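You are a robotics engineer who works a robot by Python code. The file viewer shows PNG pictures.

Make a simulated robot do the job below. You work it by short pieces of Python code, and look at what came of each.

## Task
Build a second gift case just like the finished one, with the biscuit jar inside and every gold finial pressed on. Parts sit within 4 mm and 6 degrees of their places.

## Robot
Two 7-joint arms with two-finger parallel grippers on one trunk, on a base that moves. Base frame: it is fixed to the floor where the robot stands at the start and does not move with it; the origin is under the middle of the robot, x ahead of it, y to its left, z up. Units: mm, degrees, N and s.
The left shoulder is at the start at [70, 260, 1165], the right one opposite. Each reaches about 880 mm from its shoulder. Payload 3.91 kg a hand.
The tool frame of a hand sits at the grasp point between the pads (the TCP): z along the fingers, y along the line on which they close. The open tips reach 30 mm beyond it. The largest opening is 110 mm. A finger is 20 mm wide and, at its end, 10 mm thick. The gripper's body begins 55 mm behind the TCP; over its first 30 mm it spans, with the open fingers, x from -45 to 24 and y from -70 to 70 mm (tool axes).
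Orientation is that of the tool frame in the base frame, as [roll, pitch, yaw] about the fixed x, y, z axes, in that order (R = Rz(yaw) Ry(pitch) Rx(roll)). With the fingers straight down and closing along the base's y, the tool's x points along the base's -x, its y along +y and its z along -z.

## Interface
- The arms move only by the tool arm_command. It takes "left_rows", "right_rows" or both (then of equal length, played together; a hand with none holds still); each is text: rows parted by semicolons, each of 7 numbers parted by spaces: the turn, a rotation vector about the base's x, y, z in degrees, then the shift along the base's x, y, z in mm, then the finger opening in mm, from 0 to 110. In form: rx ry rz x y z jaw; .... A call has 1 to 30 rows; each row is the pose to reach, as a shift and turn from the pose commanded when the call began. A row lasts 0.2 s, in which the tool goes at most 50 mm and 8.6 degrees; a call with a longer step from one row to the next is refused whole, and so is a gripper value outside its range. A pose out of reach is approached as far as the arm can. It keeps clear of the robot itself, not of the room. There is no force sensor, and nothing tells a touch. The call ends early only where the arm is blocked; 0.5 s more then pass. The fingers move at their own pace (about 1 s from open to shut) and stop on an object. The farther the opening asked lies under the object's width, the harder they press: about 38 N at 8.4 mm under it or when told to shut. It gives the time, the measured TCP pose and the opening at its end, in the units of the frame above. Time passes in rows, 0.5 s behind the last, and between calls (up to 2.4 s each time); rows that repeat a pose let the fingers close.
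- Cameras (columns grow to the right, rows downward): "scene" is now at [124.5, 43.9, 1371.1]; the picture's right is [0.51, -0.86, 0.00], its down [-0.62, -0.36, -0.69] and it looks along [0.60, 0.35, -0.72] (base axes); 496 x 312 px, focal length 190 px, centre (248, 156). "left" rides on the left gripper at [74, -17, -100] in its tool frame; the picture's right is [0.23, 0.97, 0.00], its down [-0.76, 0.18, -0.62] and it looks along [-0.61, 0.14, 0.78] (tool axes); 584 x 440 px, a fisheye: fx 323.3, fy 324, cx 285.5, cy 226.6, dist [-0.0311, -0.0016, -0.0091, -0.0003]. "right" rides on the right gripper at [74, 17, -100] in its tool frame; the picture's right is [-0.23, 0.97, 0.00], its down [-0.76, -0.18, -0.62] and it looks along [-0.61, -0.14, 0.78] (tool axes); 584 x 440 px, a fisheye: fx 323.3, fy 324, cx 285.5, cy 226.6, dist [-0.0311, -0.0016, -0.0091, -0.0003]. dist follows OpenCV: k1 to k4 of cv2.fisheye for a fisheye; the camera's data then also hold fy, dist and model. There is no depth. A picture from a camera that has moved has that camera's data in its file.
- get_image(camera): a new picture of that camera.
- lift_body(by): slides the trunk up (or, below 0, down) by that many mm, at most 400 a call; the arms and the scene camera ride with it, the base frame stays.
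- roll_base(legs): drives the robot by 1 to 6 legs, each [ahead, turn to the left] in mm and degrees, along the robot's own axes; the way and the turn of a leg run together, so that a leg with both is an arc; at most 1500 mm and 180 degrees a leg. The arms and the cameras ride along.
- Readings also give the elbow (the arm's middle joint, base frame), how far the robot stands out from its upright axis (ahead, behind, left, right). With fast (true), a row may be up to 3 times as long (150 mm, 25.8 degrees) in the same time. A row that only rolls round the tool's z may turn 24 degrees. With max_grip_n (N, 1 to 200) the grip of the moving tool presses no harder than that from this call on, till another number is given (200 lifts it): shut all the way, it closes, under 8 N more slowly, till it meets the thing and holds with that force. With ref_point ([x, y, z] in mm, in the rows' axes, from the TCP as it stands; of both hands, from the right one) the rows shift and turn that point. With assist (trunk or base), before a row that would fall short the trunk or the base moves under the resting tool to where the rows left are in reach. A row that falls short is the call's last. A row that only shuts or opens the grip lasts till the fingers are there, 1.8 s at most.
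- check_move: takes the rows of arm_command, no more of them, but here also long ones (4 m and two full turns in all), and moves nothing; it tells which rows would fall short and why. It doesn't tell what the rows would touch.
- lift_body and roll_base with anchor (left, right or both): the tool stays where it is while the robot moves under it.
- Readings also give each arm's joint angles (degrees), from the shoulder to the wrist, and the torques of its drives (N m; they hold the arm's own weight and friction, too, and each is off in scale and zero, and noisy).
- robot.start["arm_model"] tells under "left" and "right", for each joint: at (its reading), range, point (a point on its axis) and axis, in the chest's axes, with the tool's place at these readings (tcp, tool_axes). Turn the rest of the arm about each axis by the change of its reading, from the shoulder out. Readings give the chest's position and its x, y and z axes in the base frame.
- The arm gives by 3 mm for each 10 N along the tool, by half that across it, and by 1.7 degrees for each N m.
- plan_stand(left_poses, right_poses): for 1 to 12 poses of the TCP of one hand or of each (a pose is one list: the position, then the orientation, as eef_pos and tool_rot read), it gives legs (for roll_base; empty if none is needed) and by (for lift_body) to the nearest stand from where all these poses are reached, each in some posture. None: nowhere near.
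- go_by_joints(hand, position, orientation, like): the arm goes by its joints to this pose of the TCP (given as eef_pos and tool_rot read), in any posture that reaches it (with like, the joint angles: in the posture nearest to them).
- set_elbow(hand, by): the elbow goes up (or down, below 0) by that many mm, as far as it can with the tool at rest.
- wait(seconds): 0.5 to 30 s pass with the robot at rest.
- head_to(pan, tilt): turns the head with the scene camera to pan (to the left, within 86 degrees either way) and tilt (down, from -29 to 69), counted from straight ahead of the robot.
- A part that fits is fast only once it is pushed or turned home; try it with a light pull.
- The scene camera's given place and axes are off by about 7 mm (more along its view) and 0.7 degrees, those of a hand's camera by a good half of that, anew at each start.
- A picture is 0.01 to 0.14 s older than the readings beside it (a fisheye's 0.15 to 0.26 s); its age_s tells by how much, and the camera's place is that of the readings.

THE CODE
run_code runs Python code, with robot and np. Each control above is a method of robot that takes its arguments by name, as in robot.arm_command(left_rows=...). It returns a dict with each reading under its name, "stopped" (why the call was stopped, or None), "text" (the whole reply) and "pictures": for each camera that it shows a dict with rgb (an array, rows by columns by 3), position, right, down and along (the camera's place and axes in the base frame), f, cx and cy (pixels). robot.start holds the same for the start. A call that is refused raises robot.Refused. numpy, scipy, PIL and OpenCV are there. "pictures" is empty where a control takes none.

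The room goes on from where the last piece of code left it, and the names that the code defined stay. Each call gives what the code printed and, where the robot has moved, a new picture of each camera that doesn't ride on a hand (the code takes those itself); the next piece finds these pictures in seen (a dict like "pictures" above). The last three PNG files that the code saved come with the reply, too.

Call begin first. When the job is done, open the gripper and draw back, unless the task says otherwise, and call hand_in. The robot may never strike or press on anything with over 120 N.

Request:
begin()

```text
The code runs in /workdir/runs/start0.
time: 0.0
left_eef_pos: [330.6, 476.1, 1116.2]
left_tool_rot: [-180.0, 0.0, 180.0]
left_finger_gap: 110.1
left_joint angles: [2.1, 132.6, 4.6, 126.1, -66.2, 37.0, 135.2]
left_joint torques: [8.28, 18.28, 3.24, -4.37, -0.03, -0.03, 0.01]
left_elbow: [92.0, 535.8, 1423.8]
right_eef_pos: [453.8, 51.3, 1100.2]
right_tool_rot: [179.9, 0.0, 179.9]
right_finger_gap: 110.1
right_joint angles: [128.0, -7.1, -103.5, 88.8, -71.9, 38.1, -172.4]
right_joint torques: [17.58, 5.85, 6.54, -4.18, 0.0, -0.05, 0.06]
right_elbow: [367.0, -184.2, 1389.5]
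trunk travel left (down, up): [-675.0, 265.0]
robot x, y, heading: [-1.8, -2.5, -0.2]
stands out: [501.0, 284.0, 621.0, 323.0]
chest position: [1.2, -0.4, 1165.4]
chest axes: [[1.0, 0.0, -0.0001], [0.0, 1.0, -0.0002], [0.0001, 0.0002, 1.0]]
head pan, tilt: [30.3, 46.1]
at 0 s; pictures: scene
```

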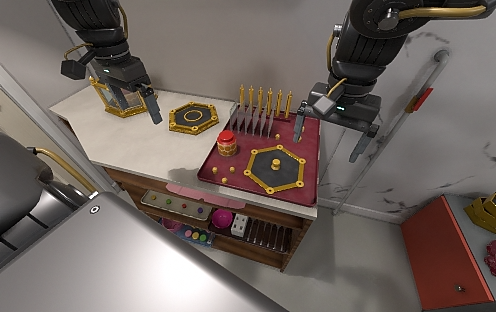

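```python
import numpy as np, cv2
from PIL import Image
print(robot.start.keys())
print(robot.start['arm_model'])
def save(p,name,s=2):
    im=Image.fromarray(p['rgb']); im=im.resize((int(im.width*s),int(im.height*s)),Image.LANCZOS); im.save(name)
for c in ['scene','left','right']:
    r=robot.get_image(camera=c)
    p=r['pictures'][c]
    print({k:v for k,v in p.items() if k!='rgb'})
    save(p,c+'.png',3 if c=='scene' else 2)
print(r['text'])
```

```text
dict_keys(['stopped', 'text', 'time', 'left_eef_pos', 'left_tool_rot', 'left_finger_gap', 'left_joint angles', 'left_joint torques', 'left_elbow', 'right_eef_pos', 'right_tool_rot', 'right_finger_gap', 'right_joint angles', 'right_joint torques', 'right_elbow', 'trunk travel left (down, up)', 'robot x, y, heading', 'stands out', 'chest position', 'chest axes', 'head pan, tilt', 'pictures', 'arm_model'])
{'left': {'at': [2.08, 132.56, 4.58, 126.14, -66.22, 37.01, 135.18], 'range': [[-66.0, 170.0], [-23.0, 147.0], [-147.0, 147.0], [2.0, 144.0], [-84.0, 84.0], [-115.0, 115.0], [-172.0, 172.0]], 'point': [[69.8, 187.5, 0.1], [69.8, 259.9, 0.1], [67.1, 343.5, 76.9], [91.4, 536.8, 258.9], [298.6, 443.4, 202.9], [331.7, 476.3, 141.0], [331.7, 476.3, 86.0]], 'axis': [[0.0, -1.0, -0.0002], [0.9993, 0.0, 0.0364], [0.0246, -0.7363, -0.6762], [0.1065, 0.6744, -0.7306], [-0.5663, -0.5628, -0.6021], [-0.705, 0.7092, 0.0], [-0.0001, -0.0002, 1.0]], 'slides': [False, False, False, False, False, False, False], 'tcp': [331.7, 476.3, -49.0], 'tool_axes': [[-1.0, -0.0001, -0.0001], [-0.0001, 1.0, 0.0002], [0.0001, 0.0002, -1.0]]}, 'right': {'at': [128.05, -7.14, -103.45, 88.77, -71.89, 38.09, -172.43], 'range': [[-66.0, 170.0], [-23.0, 147.0], [-147.0, 147.0], [2.0, 144.0], [-84.0, 84.0], [-115.0, 115.0], [-172.0, 172.0]], 'point': [[69.8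, -188.1, 0.0], [69.8, -260.4, 0.0], [158.5, -246.3, 69.5], [367.0, -183.5, 223.5], [406.2, 44.2, 185.9], [453.7, 50.5, 124.9], [453.7, 50.6, 69.9]], 'axis': [[0.0, -1.0, -0.0002], [0.6164, 0.0002, -0.7874], [0.7813, 0.1242, 0.6117], [-0.6223, 0.2307, 0.748], [0.7801, 0.1035, 0.617], [-0.1318, 0.9913, 0.0003], [0.0002, 0.0003, -1.0]], 'slides': [False, False, False, False, False, False, False], 'tcp': [453.7, 50.6, -65.1], 'tool_axes': [[-1.0, 0.0, -0.0002], [0.0, 1.0, 0.0003], [0.0002, 0.0003, -1.0]]}}
{'position': array([ 124.5,   43.9, 1371.1]), 'right': array([ 5.053e-01, -8.630e-01,  1.000e-04]), 'down': array([-0.6216, -0.3641, -0.6936]), 'along': array([ 0.5986,  0.3503, -0.7204]), 'f': 190.1, 'cx': 248.0, 'cy': 156.0, 'age_s': 0.027}
{'position': array([ 259.1,  460. , 1216.6]), 'right': array([-2.294e-01,  9.733e-01,  6.000e-04]), 'down': array([0.7615, 0.1792, 0.623 ]), 'along': array([ 0.6062,  0.1433, -0.7823]), 'f': 323.3, 'cx': 285.5, 'cy': 226.6, 'fy': 324.0, 'dist': array([-0.0311, -0.0016, -0.0091, -0.0003]), 'model': 'fisheye', 'age_s': 0.184}
{'position': array([ 380. ,   68.2, 1198.5]), 'right': array([ 2.281e-01,  9.736e-01, -4.000e-04]), 'down': array([ 0.7612, -0.1779,  0.6237]), 'along': array([ 0.6071, -0.1426, -0.7817]), 'f': 323.3, 'cx': 285.5, 'cy': 226.6, 'fy': 324.0, 'dist': array([-0.0311, -0.0016, -0.0091, -0.0003]), 'model': 'fisheye', 'age_s': 0.236}
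taken
at 0 s; pictures: scene.png, left.png, right.png
```

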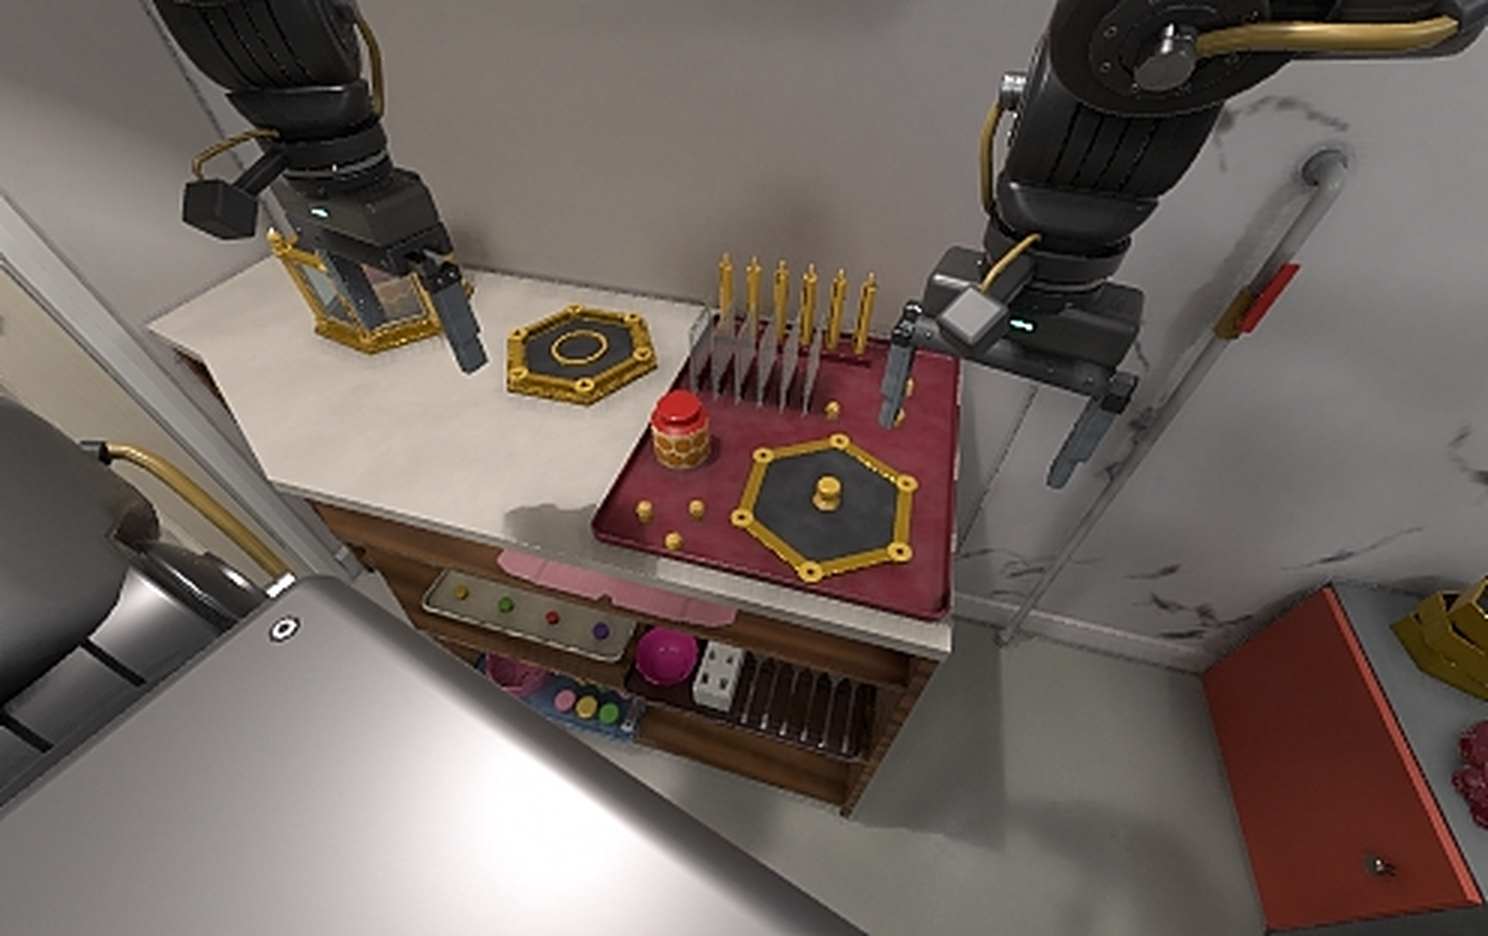

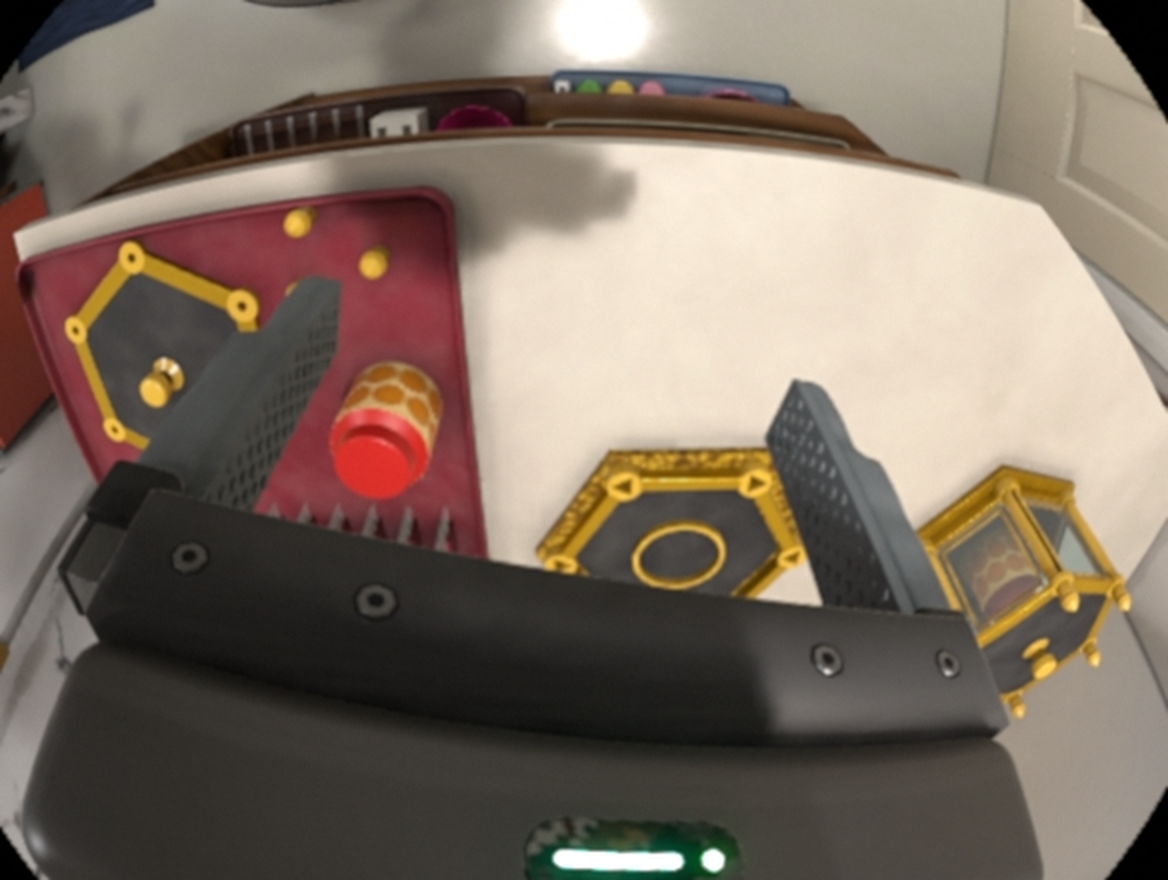

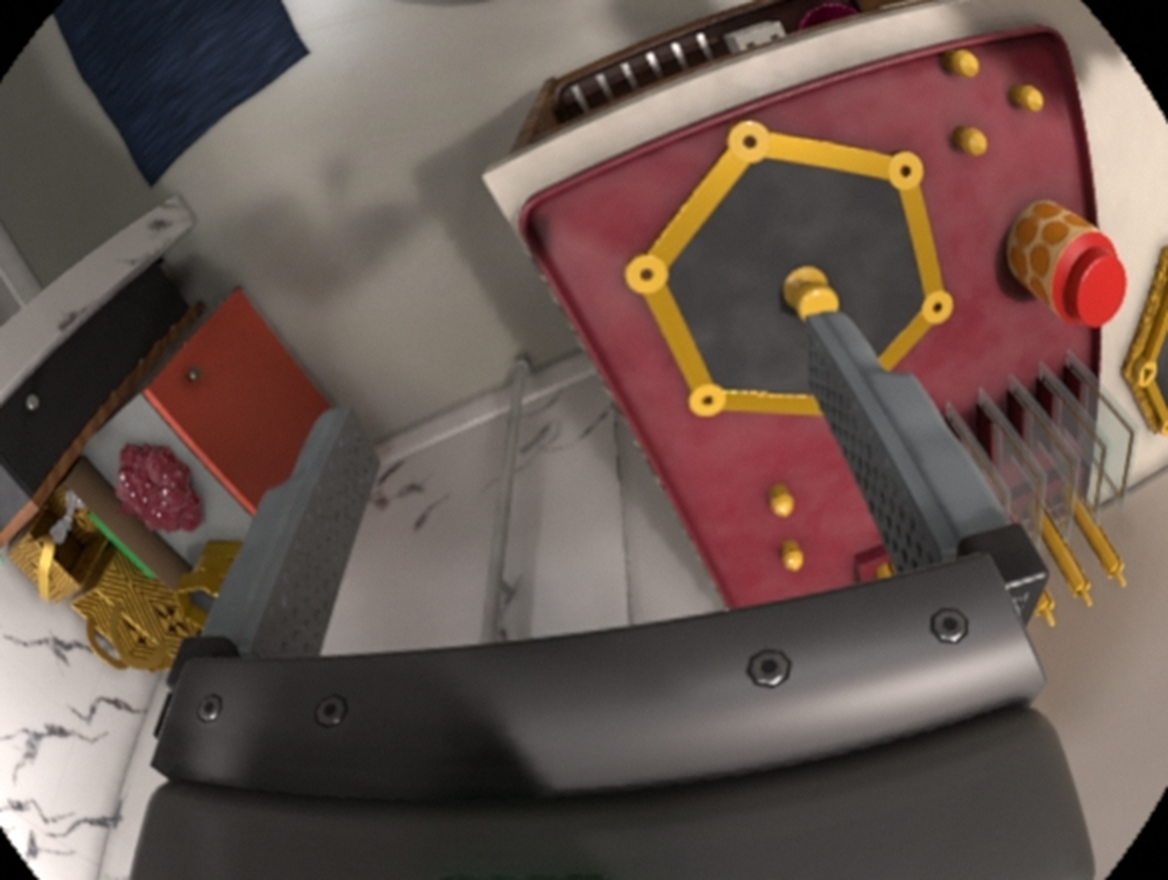

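```python
lib = r'''
import numpy as np, cv2, pickle
from PIL import Image, ImageDraw
from scipy.spatial.transform import Rotation as Rot
np.set_printoptions(precision=2,suppress=True,linewidth=160)
def Rm(rpy): return Rot.from_euler('xyz',rpy,degrees=True).as_matrix()
def rpy_of(R): return Rot.from_matrix(R).as_euler('xyz',degrees=True)
def Rz(a): return Rot.from_euler('z',a,degrees=True).as_matrix()
def Ry(a): return Rot.from_euler('y',a,degrees=True).as_matrix()
def Rx(a): return Rot.from_euler('x',a,degrees=True).as_matrix()
def camR(p):
    M=np.array([p['right'],p['down'],p['along']],float).T
    U,_,Vt=np.linalg.svd(M); return U@Vt
def proj(p,P):
    P=np.atleast_2d(np.array(P,float)); Q=(P-p['position'])@camR(p)
    if p.get('model')=='fisheye':
        r=np.hypot(Q[:,0],Q[:,1]); th=np.arctan2(r,Q[:,2]); k=p['dist']
        td=th*(1+k[0]*th**2+k[1]*th**4+k[2]*th**6+k[3]*th**8)
        s=td/np.maximum(r,1e-9)
        return np.c_[p['cx']+p['f']*Q[:,0]*s, p['cy']+p['fy']*Q[:,1]*s]
    return np.c_[p['cx']+p['f']*Q[:,0]/Q[:,2], p['cy']+p['f']*Q[:,1]/Q[:,2]]
def rays(p,uv):
    uv=np.atleast_2d(np.array(uv,float))
    if p.get('model')=='fisheye':
        x=(uv[:,0]-p['cx'])/p['f']; y=(uv[:,1]-p['cy'])/p['fy']; td=np.hypot(x,y); th=td.copy(); k=p['dist']
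        for i in range(15):
            f=th*(1+k[0]*th**2+k[1]*th**4+k[2]*th**6+k[3]*th**8)-td
            d=1+3*k[0]*th**2+5*k[1]*th**4+7*k[2]*th**6+9*k[3]*th**8
            th=th-f/d
        s=np.sin(th)/np.maximum(td,1e-9); D=np.c_[x*s,y*s,np.cos(th)]
    else:
        D=np.c_[(uv[:,0]-p['cx'])/p['f'],(uv[:,1]-p['cy'])/p['f'],np.ones(len(uv))]; D/=np.linalg.norm(D,axis=1)[:,None]
    return D@camR(p).T
def onz(p,uv,z):
    D=rays(p,uv); t=(z-p['position'][2])/D[:,2]; return p['position']+D*t[:,None]
def tri(obs):
    A=np.zeros((3,3)); b=np.zeros(3); L=[]
    for p,uv in obs:
        d=rays(p,uv)[0]; M=np.eye(3)-np.outer(d,d); A+=M; b+=M@p['position']; L.append((M,p['position']))
    X=np.linalg.solve(A,b); return X,np.array([np.linalg.norm(M@(X-o)) for M,o in L])
def save(p,name,s=2):
    im=Image.fromarray(p['rgb']); im=im.resize((int(im.width*s),int(im.height*s)),Image.LANCZOS); im.save(name)
def crop(p,box,name=None,s=5,grid=20,marks=None):
    x0,y0,x1,y1=[int(v) for v in box]
    im=Image.fromarray(p['rgb']).crop((x0,y0,x1,y1)).resize(((x1-x0)*s,(y1-y0)*s),Image.BICUBIC)
    d=ImageDraw.Draw(im)
    if grid:
        for x in range((x0//grid+1)*grid,x1,grid):
            X=(x-x0+.5)*s; d.line([X,0,X,8],fill=(0,255,255)); d.text((X+2,8),str(x),fill=(0,255,255))
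        for y in range((y0//grid+1)*grid,y1,grid):
            Y=(y-y0+.5)*s; d.line([0,Y,8,Y],fill=(0,255,255)); d.text((10,Y-5),str(y),fill=(0,255,255))
    if marks is not None:
        for u,v in marks:
            X=(u-x0+.5)*s; Y=(v-y0+.5)*s; d.ellipse([X-2,Y-2,X+2,Y+2],outline=(0,255,0))
    if name: im.save(name)
    return im
def ortho(p,z,xr,yr,s=4,name=None,grid=20,marks=None,lines=None):
    # plan view: up = +x, left = +y
    H=int((xr[1]-xr[0])*s); W=int((yr[1]-yr[0])*s)
    xs=xr[1]-(np.arange(H)+.5)/s; ys=yr[1]-(np.arange(W)+.5)/s
    X,Y=np.meshgrid(xs,ys,indexing='ij')
    uv=proj(p,np.c_[X.ravel(),Y.ravel(),np.full(X.size,z)]).astype(np.float32)
    a=cv2.remap(p['rgb'],uv[:,0].reshape(H,W),uv[:,1].reshape(H,W),cv2.INTER_CUBIC)
    im=Image.fromarray(a); d=ImageDraw.Draw(im)
    f=lambda x,y:((yr[1]-y)*s,(xr[1]-x)*s)
    if grid:
        for x in range(int(np.ceil(xr[0]/grid))*grid,int(xr[1]),grid):
            Yp=(xr[1]-x)*s; d.line([0,Yp,8,Yp],fill=(0,255,255)); d.text((10,Yp-5),str(x),fill=(0,255,255))
            for y in range(int(np.ceil(yr[0]/grid))*grid,int(yr[1]),grid):
                u,v=f(x,y); d.point([(u,v),(u+1,v),(u-1,v),(u,v+1),(u,v-1)],fill=(0,255,255))
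        for y in range(int(np.ceil(yr[0]/grid))*grid,int(yr[1]),grid):
            Xp=(yr[1]-y)*s; d.line([Xp,0,Xp,8],fill=(0,255,255)); d.text((Xp+2,8),str(y),fill=(0,255,255))
    if marks is not None:
        for m in marks:
            u,v=f(m[0],m[1]); d.ellipse([u-2,v-2,u+2,v+2],outline=(0,255,0))
    if lines is not None:
        for L in lines: d.line([f(q[0],q[1]) for q in L],fill=(0,255,0))
    if name: im.save(name)
    return im
def hcat(ims,name=None):
    W=sum(i.width for i in ims); H=max(i.height for i in ims); o=Image.new('RGB',(W,H)); x=0
    for i in ims: o.paste(i,(x,0)); x+=i.width
    if name: o.save(name)
    return o
def vcat(ims,name=None):
    W=max(i.width for i in ims); H=sum(i.height for i in ims); o=Image.new('RGB',(W,H)); y=0
    for i in ims: o.paste(i,(0,y)); y+=i.height
    if name: o.save(name)
    return o
'''
open('lib.py','w').write(lib); exec(lib)
P={}
for c in ['scene','left','right']:
    P[c+'0']=robot.get_image(camera=c)['pictures'][c]
# lid holes
print(tri([(P['left0'],(241/2,305/2)),(P['right0'],(905/2,170/2)),(P['scene0'],(741/3,517/3))]))
print(tri([(P['left0'],(131/2,257/2)),(P['right0'],(749/2,141/2)),(P['scene0'],(811/3,571/3))]))
print(tri([(P['left0'],(76/2,329/2)),(P['right0'],(646/2,274/2)),(P['scene0'],(900/3,552/3))]))
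print('jar top',tri([(P['left0'],(376/2,466/2)),(P['right0'],(1097/2,287/2)),(P['scene0'],(679/3,405/3))]))
print('ring',tri([(P['left0'],(678/2,555/2)),(P['scene0'],(580/3,347/3))]))
print('post0 top',tri([(P['right0'],(1123/2,583/2)),(P['scene0'],(726/3,254/3))]))
print('corner',tri([(P['right0'],(484/2,176/2)),(P['left0'],(14/2,233/2)),(P['scene0'],(950/3,640/3))]))
```

```text
(array([495.38, 263.64, 823.03]), array([ 9.15,  5.5 , 10.02]))
(array([467.17, 158.49, 822.62]), array([10.16,  4.03,  9.95]))
(array([541.73,  81.25, 823.45]), array([10.72,  3.39, 10.09]))
jar top (array([562.46, 394.03, 892.33]), array([ 8.44,  6.56, 13.05]))
ring (array([633.16, 639.07, 859.61]), array([9.41, 9.41]))
post0 top (array([889.58, 528.97, 931.37]), array([7.22, 7.22]))
corner (array([458.53,   0.92, 819.86]), array([ 4.1 , 15.71, 15.24]))
at 0 s; pictures: none, as the robot has not moved
```

```python
ortho(P['scene0'],815,(250,1100),(-150,1200),s=1,name='a.png',grid=100)
ortho(P['left0'],815,(250,1100),(-150,1200),s=1,name='b.png',grid=100)
ortho(P['right0'],815,(250,1100),(-150,1200),s=1,name='c.png',grid=100)
```

```text
at 0 s; pictures: a.png, b.png, c.png
```

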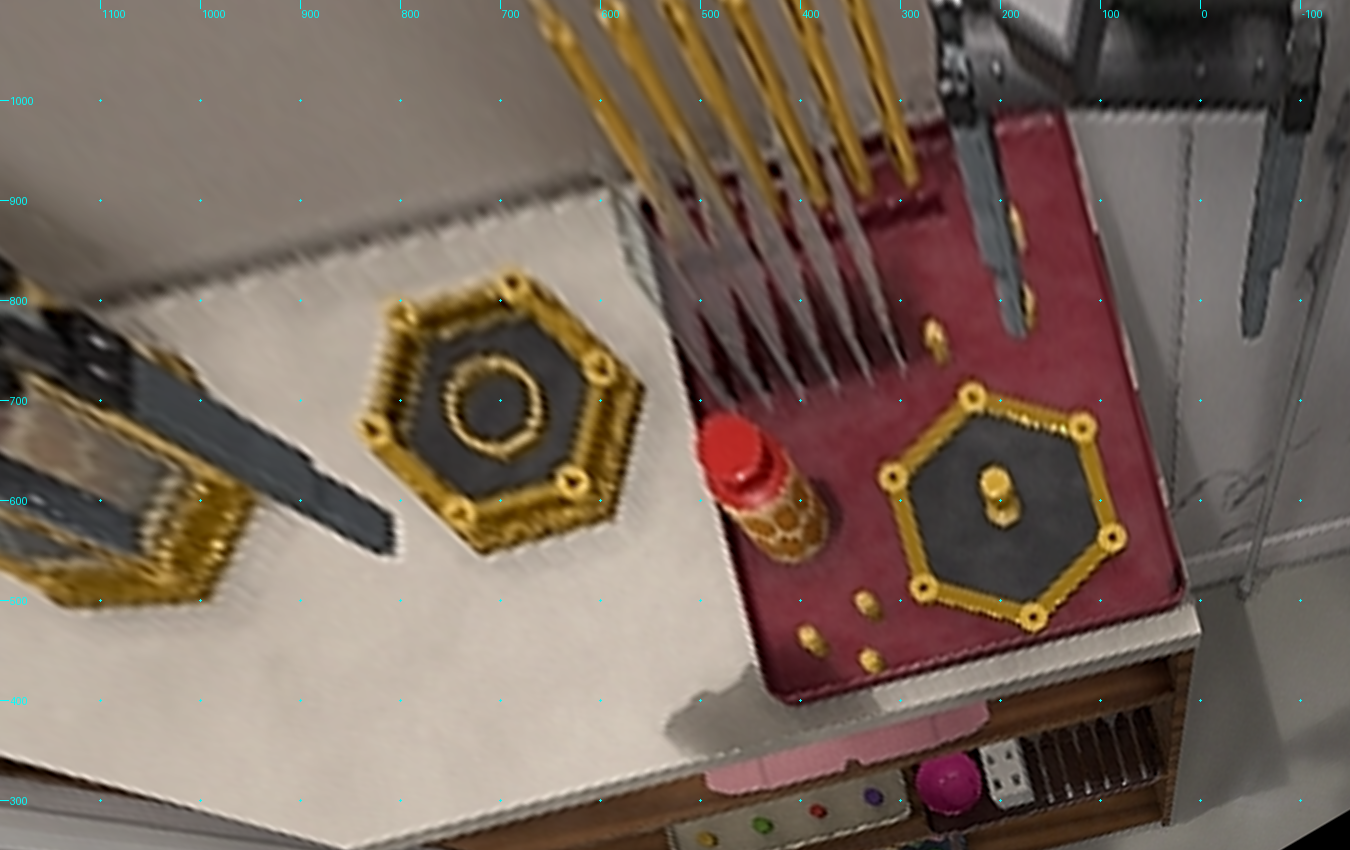

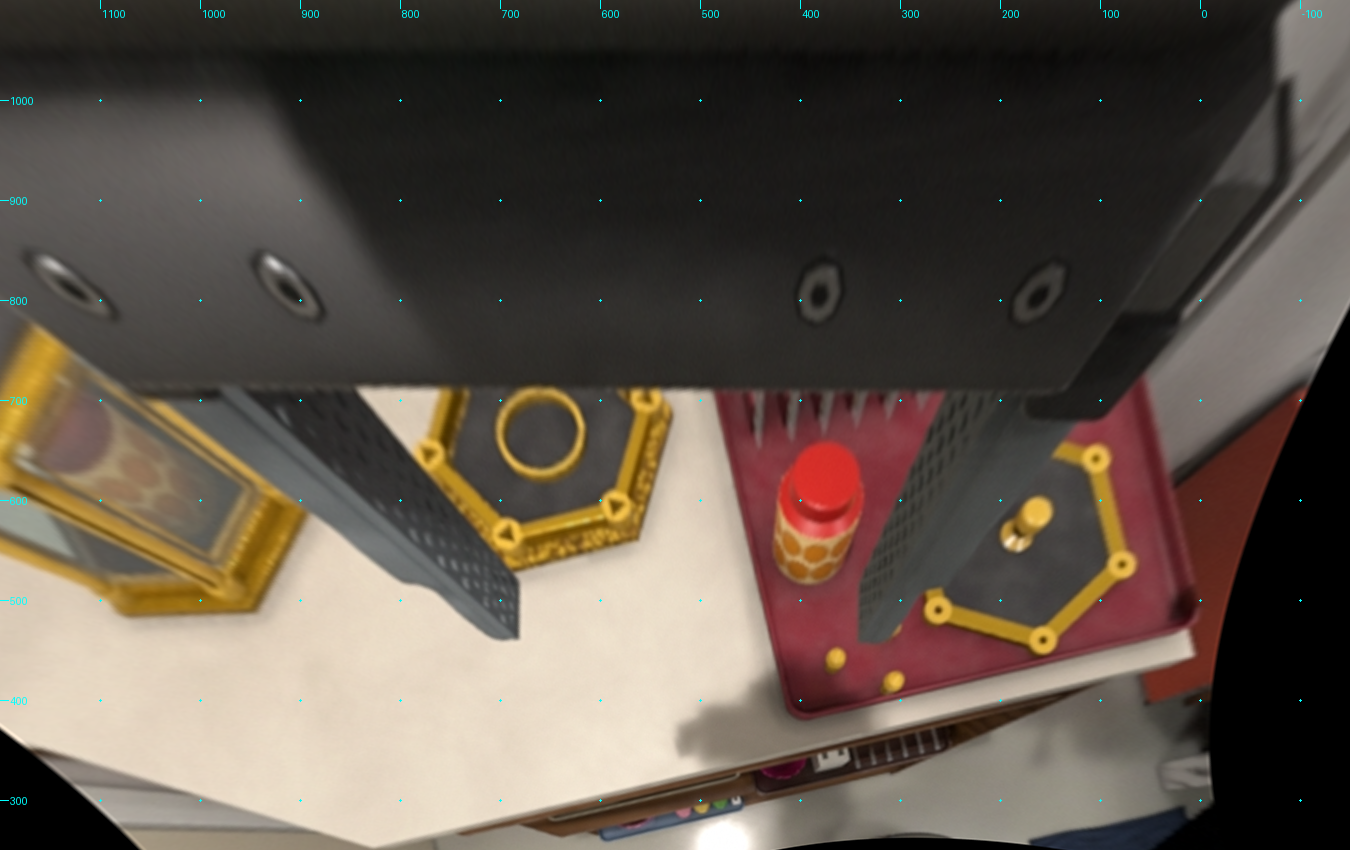

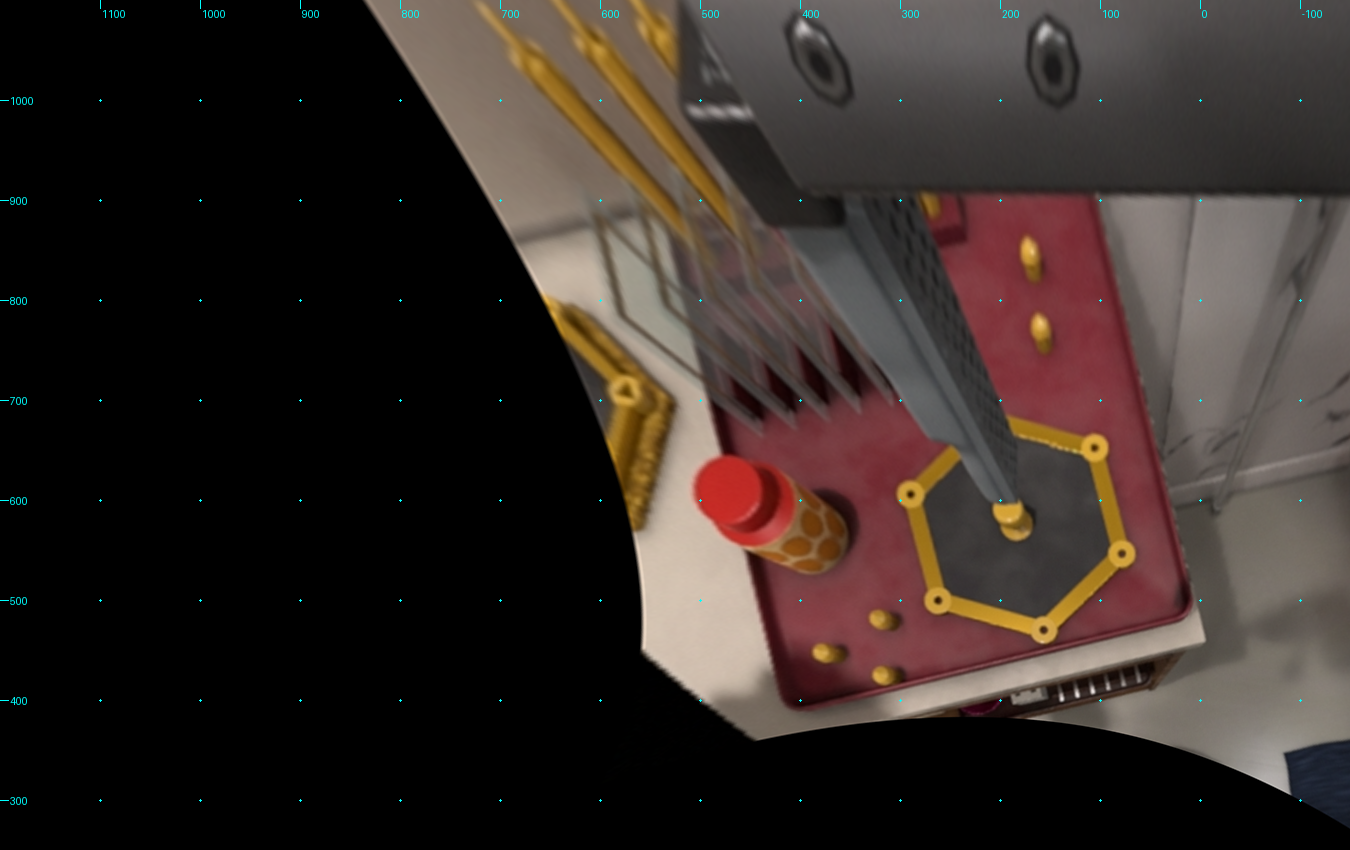

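```python
ims=[]
for pan,tilt in [(80,45),(-80,45),(0,69),(-40,30),(50,25),(85,15)]:
    r=robot.head_to(pan=pan,tilt=tilt)
    p=robot.get_image(camera='scene')['pictures']['scene']; P[f's_{pan}_{tilt}']=p
    ims.append(Image.fromarray(p['rgb']).resize((744,468),Image.LANCZOS))
vcat([hcat(ims[0:2]),hcat(ims[2:4]),hcat(ims[4:6])],'a.png')
print(r['text'])
r=robot.plan_stand(left_poses=[[760,660,1000,180,0,194]],right_poses=[[900,300,1000,180,0,194],[850,510,1000,180,0,194]])
print(r['text'])
```

```text
time: 11.3
left_eef_pos: [330.6, 476.1, 1116.2]
left_tool_rot: [-180.0, 0.0, 180.0]
left_finger_gap: 110.1
left_joint angles: [2.1, 132.6, 4.6, 126.1, -66.2, 37.0, 135.2]
left_joint torques: [8.17, 18.22, 3.24, -4.42, -0.03, -0.02, 0.02]
left_elbow: [92.0, 535.8, 1423.8]
right_eef_pos: [453.8, 51.3, 1100.2]
right_tool_rot: [179.9, 0.0, 179.9]
right_finger_gap: 110.1
right_joint angles: [128.0, -7.1, -103.5, 88.8, -71.9, 38.1, -172.4]
right_joint torques: [17.38, 4.93, 7.13, -4.06, -0.18, -0.02, 0.09]
right_elbow: [367.0, -184.2, 1389.5]
trunk travel left (down, up): [-675.0, 265.0]
robot x, y, heading: [-1.8, -2.5, -0.2]
stands out: [501.0, 284.0, 621.0, 323.0]
chest position: [1.2, -0.4, 1165.4]
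chest axes: [[1.0, 0.0, -0.0001], [0.0, 1.0, -0.0003], [0.0001, 0.0003, 1.0]]
head pan, tilt: [85.0, 15.0]
legs: None
by: None
at 11 s; pictures: scene, a.png
```

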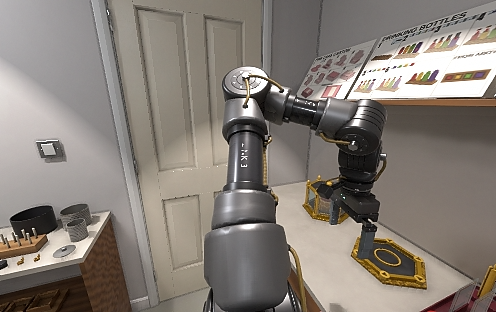

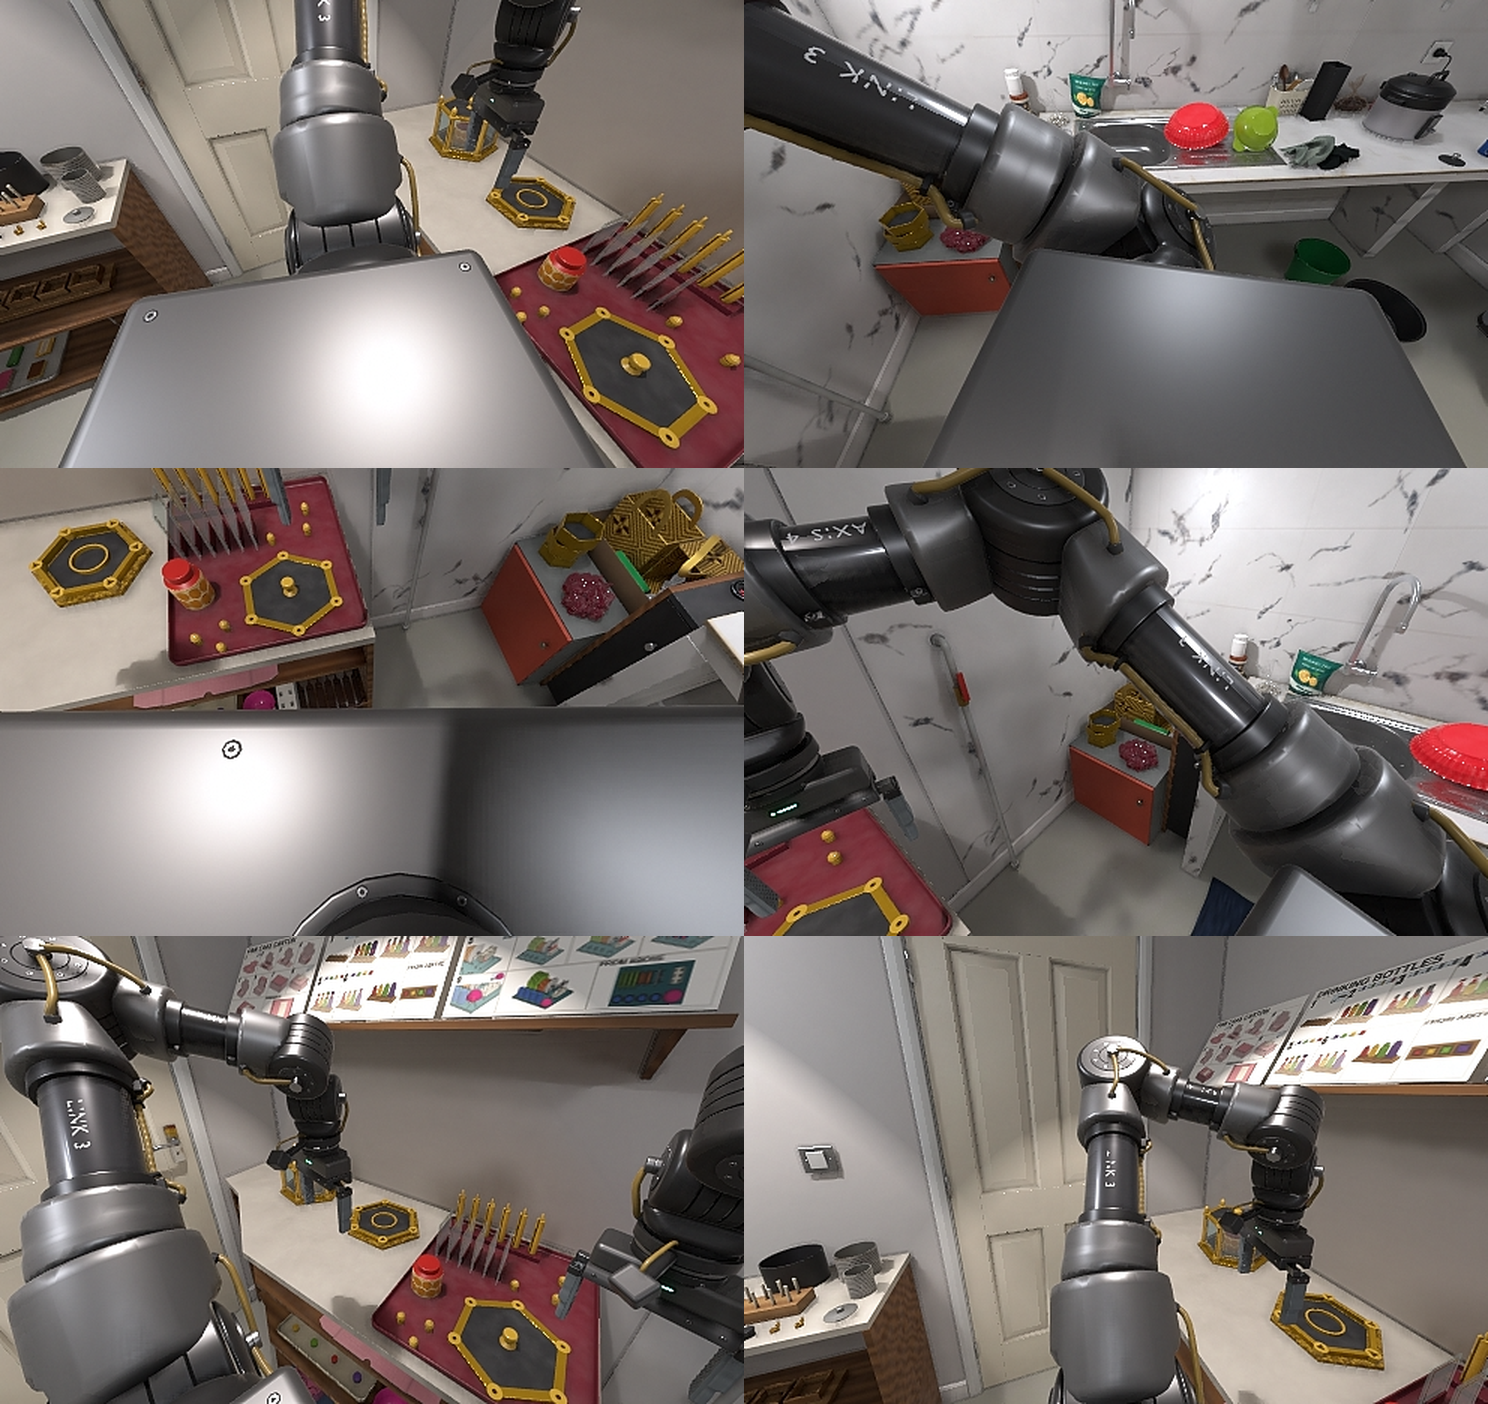

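```python
H0=14.15
def down(yaw,tilt=0):
    # fingers down, leaning forward (away from robot) by tilt; yaw = heading of hand's 'forward'
    return Rz(yaw)@Ry(-tilt)@np.diag([-1.,1,-1])
print(down(0,30)[:,2])
def pl(p,R): return list(map(float,p))+list(map(float,rpy_of(R)))
for name,kw in [('L base far',dict(left_poses=[pl([770,690,1000],down(14))])),
                ('R post',dict(right_poses=[pl([900,300,1000],down(14))])),
                ('L post',dict(left_poses=[pl([850,510,1000],down(14))])),
                ('L post 30',dict(left_poses=[pl([850,510,1000],down(14,30))])),
                ('L post 45',dict(left_poses=[pl([850,510,1000],down(14,45)),pl([900,300,1000],down(14,45)),pl([770,690,1000],down(14,45))])),
                ('R post 45',dict(right_poses=[pl([850,510,1000],down(14,45)),pl([900,300,1000],down(14,45)),pl([770,690,1000],down(14,45))])),
                ]:
    r=robot.plan_stand(**kw); print(name,r['text'].replace('\n',' '))
p=P['s_50_25']
print(p['position'],P['s_85_15']['position'])
for uv in [(738/1.5,(1020-936)/1.5),(400/1.5,(1025-936)/1.5),(645/1.5,(1078-936)/1.5)]:
    d=rays(p,uv)[0]; n=np.array([np.cos(np.radians(H0)),np.sin(np.radians(H0)),0])
    for u in (780,1005):
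        t=(u-n@p['position'])/(n@d); print(uv,u,p['position']+t*d)
p=P['s_85_15']
print('bench corner',onz(p,[(111,212),(88,262),(0,285)],815), 'floor',onz(p,[(160,301),(205,288)],0))
```

```text
[ 0.5   0.   -0.87]
L base far legs: [[0.0, 76.0], [309.2, 0.0], [0.0, -106.0]] by: 0.0
R post legs: [[0.0, 76.0], [309.2, 0.0], [0.0, -16.0]] by: 0.0
L post legs: [[0.0, 71.6], [237.2, 0.0], [0.0, -131.6]] by: 0.0
L post 30 legs: [[150.0, 0.0], [0.0, -15.0]] by: 0.0
L post 45 legs: [[150.0, 0.0], [0.0, -15.0]] by: 0.0
R post 45 legs: [[0.0, 76.0], [309.2, 0.0], [0.0, -16.0]] by: 0.0
[ 114.1   76.7 1405.6] [  59.   101.3 1423.1]
(492.0, 56.0) 780 [ 781.05   92.66 1426.88]
(492.0, 56.0) 1005 [1011.69   98.18 1434.24]
(266.6666666666667, 59.333333333333336) 780 [ 649.82  613.18 1431.56]
(266.6666666666667, 59.333333333333336) 1005 [ 835.08  798.71 1440.54]
(430.0, 94.66666666666667) 780 [ 763.55  162.06 1345.5 ]
(430.0, 94.66666666666667) 1005 [ 988.15  191.58 1324.72]
bench corner [[-656.92 1162.44  815.  ]
 [-525.43  780.86  815.  ]
 [-759.23  700.2   815.  ]] floor [[-504.15 1252.15    0.  ]
 [-180.89 1329.22    0.  ]]
at 11 s; pictures: scene
```

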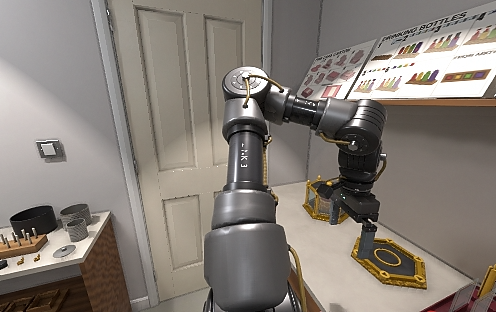

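```python
lib2 = r'''
S={}
CMD={}
JAW={'left':110.,'right':110.}
LOG=[]
def upd(r):
    for k,v in r.items():
        if k not in('pictures','text'): S[k]=v
    return r
def meas(h): return np.array(S[h+'_eef_pos'],float),Rm(S[h+'_tool_rot'])
def sync(h=None):
    for k in ([h] if h else ['left','right']): CMD[k]=meas(k)
def mkrows(h,wps,v=40.,w=7.5,ease=True):
    p0,R0=CMD[h]; p,R,j=p0,R0,JAW[h]; out=[]
    for wp in wps:
        q=np.array(wp[0],float) if wp[0] is not None else p
        Q=wp[1] if wp[1] is not None else R
        jj=wp[2] if len(wp)>2 and wp[2] is not None else j
        vv=wp[3] if len(wp)>3 else v
        rv=Rot.from_matrix(Q@R.T).as_rotvec()
        n=int(max(1,np.ceil(np.linalg.norm(q-p)/vv),np.ceil(np.degrees(np.linalg.norm(rv))/w)))
        for i in range(1,n+1):
            t=i/n; out.append((p+(q-p)*t,Rot.from_rotvec(rv*t).as_matrix()@R,jj))
        p,R,j=q,Q,jj
    return out
def rowtext(h,poses):
    p0,R0=CMD[h]
    return '; '.join(' '.join('%.3f'%x for x in list(np.degrees(Rot.from_matrix(R@R0.T).as_rotvec()))+list(p-p0)+[j]) for p,R,j in poses)
def status(h):
    p,R=meas(h); c,C=CMD[h]
    return '%s t=%.0f pos %s err %s rerr %s gap %.1f q %s'%(h,S['time'],p,p-c,np.degrees(Rot.from_matrix(R@C.T).as_rotvec()),S[h+'_finger_gap'],np.array(S[h+'_joint angles']))
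class Stop(Exception): pass
def path(h,wps,v=40.,w=7.5,hold=0,quiet=False,ok=False,**kw):
    poses=mkrows(h,wps,v,w); poses+= [poses[-1]]*hold
    while poses:
        ch,poses=poses[:30],poses[30:]
        r=upd(robot.arm_command(**{h+'_rows':rowtext(h,ch)},**kw))
        CMD[h]=(ch[-1][0].copy(),ch[-1][1].copy()); JAW[h]=ch[-1][2]
        LOG.append((h,CMD[h],meas(h)))
        if r['stopped']:
            print('STOPPED',r['stopped']); print(status(h)); sync(h)
            if ok: return r
            raise Stop(r['stopped'])
    if not quiet: print(status(h))
    return r
def mv(h,p=None,R=None,j=None,**kw): return path(h,[(p,R,j)],**kw)
def rel(h,d,**kw): return mv(h,CMD[h][0]+np.array(d,float),**kw)
def chk(h,wps):
    poses=[]; p,R=CMD[h]
    for wp in wps:
        if wp[0] is not None: p=np.array(wp[0],float)
        if wp[1] is not None: R=wp[1]
        poses.append((p,R,JAW[h]))
    return robot.check_move(**{h+'_rows':rowtext(h,poses)})['text']
def snap(c,name=None):
    r=upd(robot.get_image(camera=c)); p=dict(r['pictures'][c]); p['cam']=c
    if c!='scene':
        p['meas']=meas(c); p['cmd']=(CMD[c][0].copy(),CMD[c][1].copy()); p['gap']=S[c+'_finger_gap']; p['q']=np.array(S[c+'_joint angles'])
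    p['chest']=np.array(S['chest position']); p['chestax']=np.array(S['chest axes'])
    if name: P[name]=p
    return p
def down(yaw,tilt=0): return Rz(yaw)@Ry(-tilt)@np.diag([-1.,1,-1])
'''
open('lib2.py','w').write(lib2); exec(lib2)
upd(robot.head_to(pan=40,tilt=40)); sync()
print(chk('left',[([480,600,1116],down(14,0)),([590,640,1020],down(14,0))]))
print(chk('left',[([480,600,1116],down(14,0)),([640,650,960],down(14,0))]))
```

```text
every row is in reach
left hand would fall short: row 2 (row 2: joint 1, 2 at its end (1 is at the shoulder); short by 41.0 mm and 0.0 degrees; another posture of the arm reaches the last pose; with assist the robot looks for a place from which the rows are in reach)
at 13 s; pictures: scene
```

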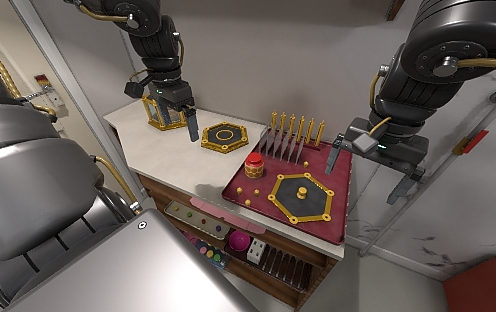

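```python
mv('left',[480,600,1116],down(14,0)); p=snap('left','L1')
mv('left',[590,640,1020],down(14,0)); p=snap('left','L2')
save(P['L1'],'a.png'); save(P['L2'],'b.png')
for n in ['L1','L2']:
    p=P[n]; e,R=p['meas']; print(R.T@(p['position']-e), (R.T@camR(p)).round(4).tolist())
    e,R=p['cmd']; print(R.T@(p['position']-e), (R.T@camR(p)).round(4).tolist())
```

```text
left t=14 pos [ 481.7  602.4 1115. ] err [ 1.7  2.4 -1. ] rerr [-0.27 -0.17  0.1 ] gap 110.1 q [-29.8 140.2   3.1  76.8 -62.3  49.2 119.3]
left t=16 pos [ 593.8  643.6 1018.3] err [ 3.8  3.6 -1.7] rerr [ 0.02 -0.1   0.1 ] gap 110.1 q [-64.1 146.1   3.3  39.2 -46.6  66.  120.2]
[  72.24  -17.92 -102.03] [[0.2265, -0.7614, -0.6074], [0.974, 0.1768, 0.1415], [-0.0004, -0.6237, 0.7817]]
[  70.16  -15.59 -101.  ] [[0.2282, -0.76, -0.6085], [0.9736, 0.1814, 0.1385], [0.0051, -0.6241, 0.7814]]
[  73.84  -16.77 -100.23] [[0.224, -0.7622, -0.6073], [0.9746, 0.1741, 0.141], [-0.0017, -0.6234, 0.7819]]
[ 69.43 -14.33 -98.4 ] [[0.2257, -0.7608, -0.6084], [0.9742, 0.1755, 0.142], [-0.0013, -0.6248, 0.7808]]
at 16 s; pictures: scene, a.png, b.png
```

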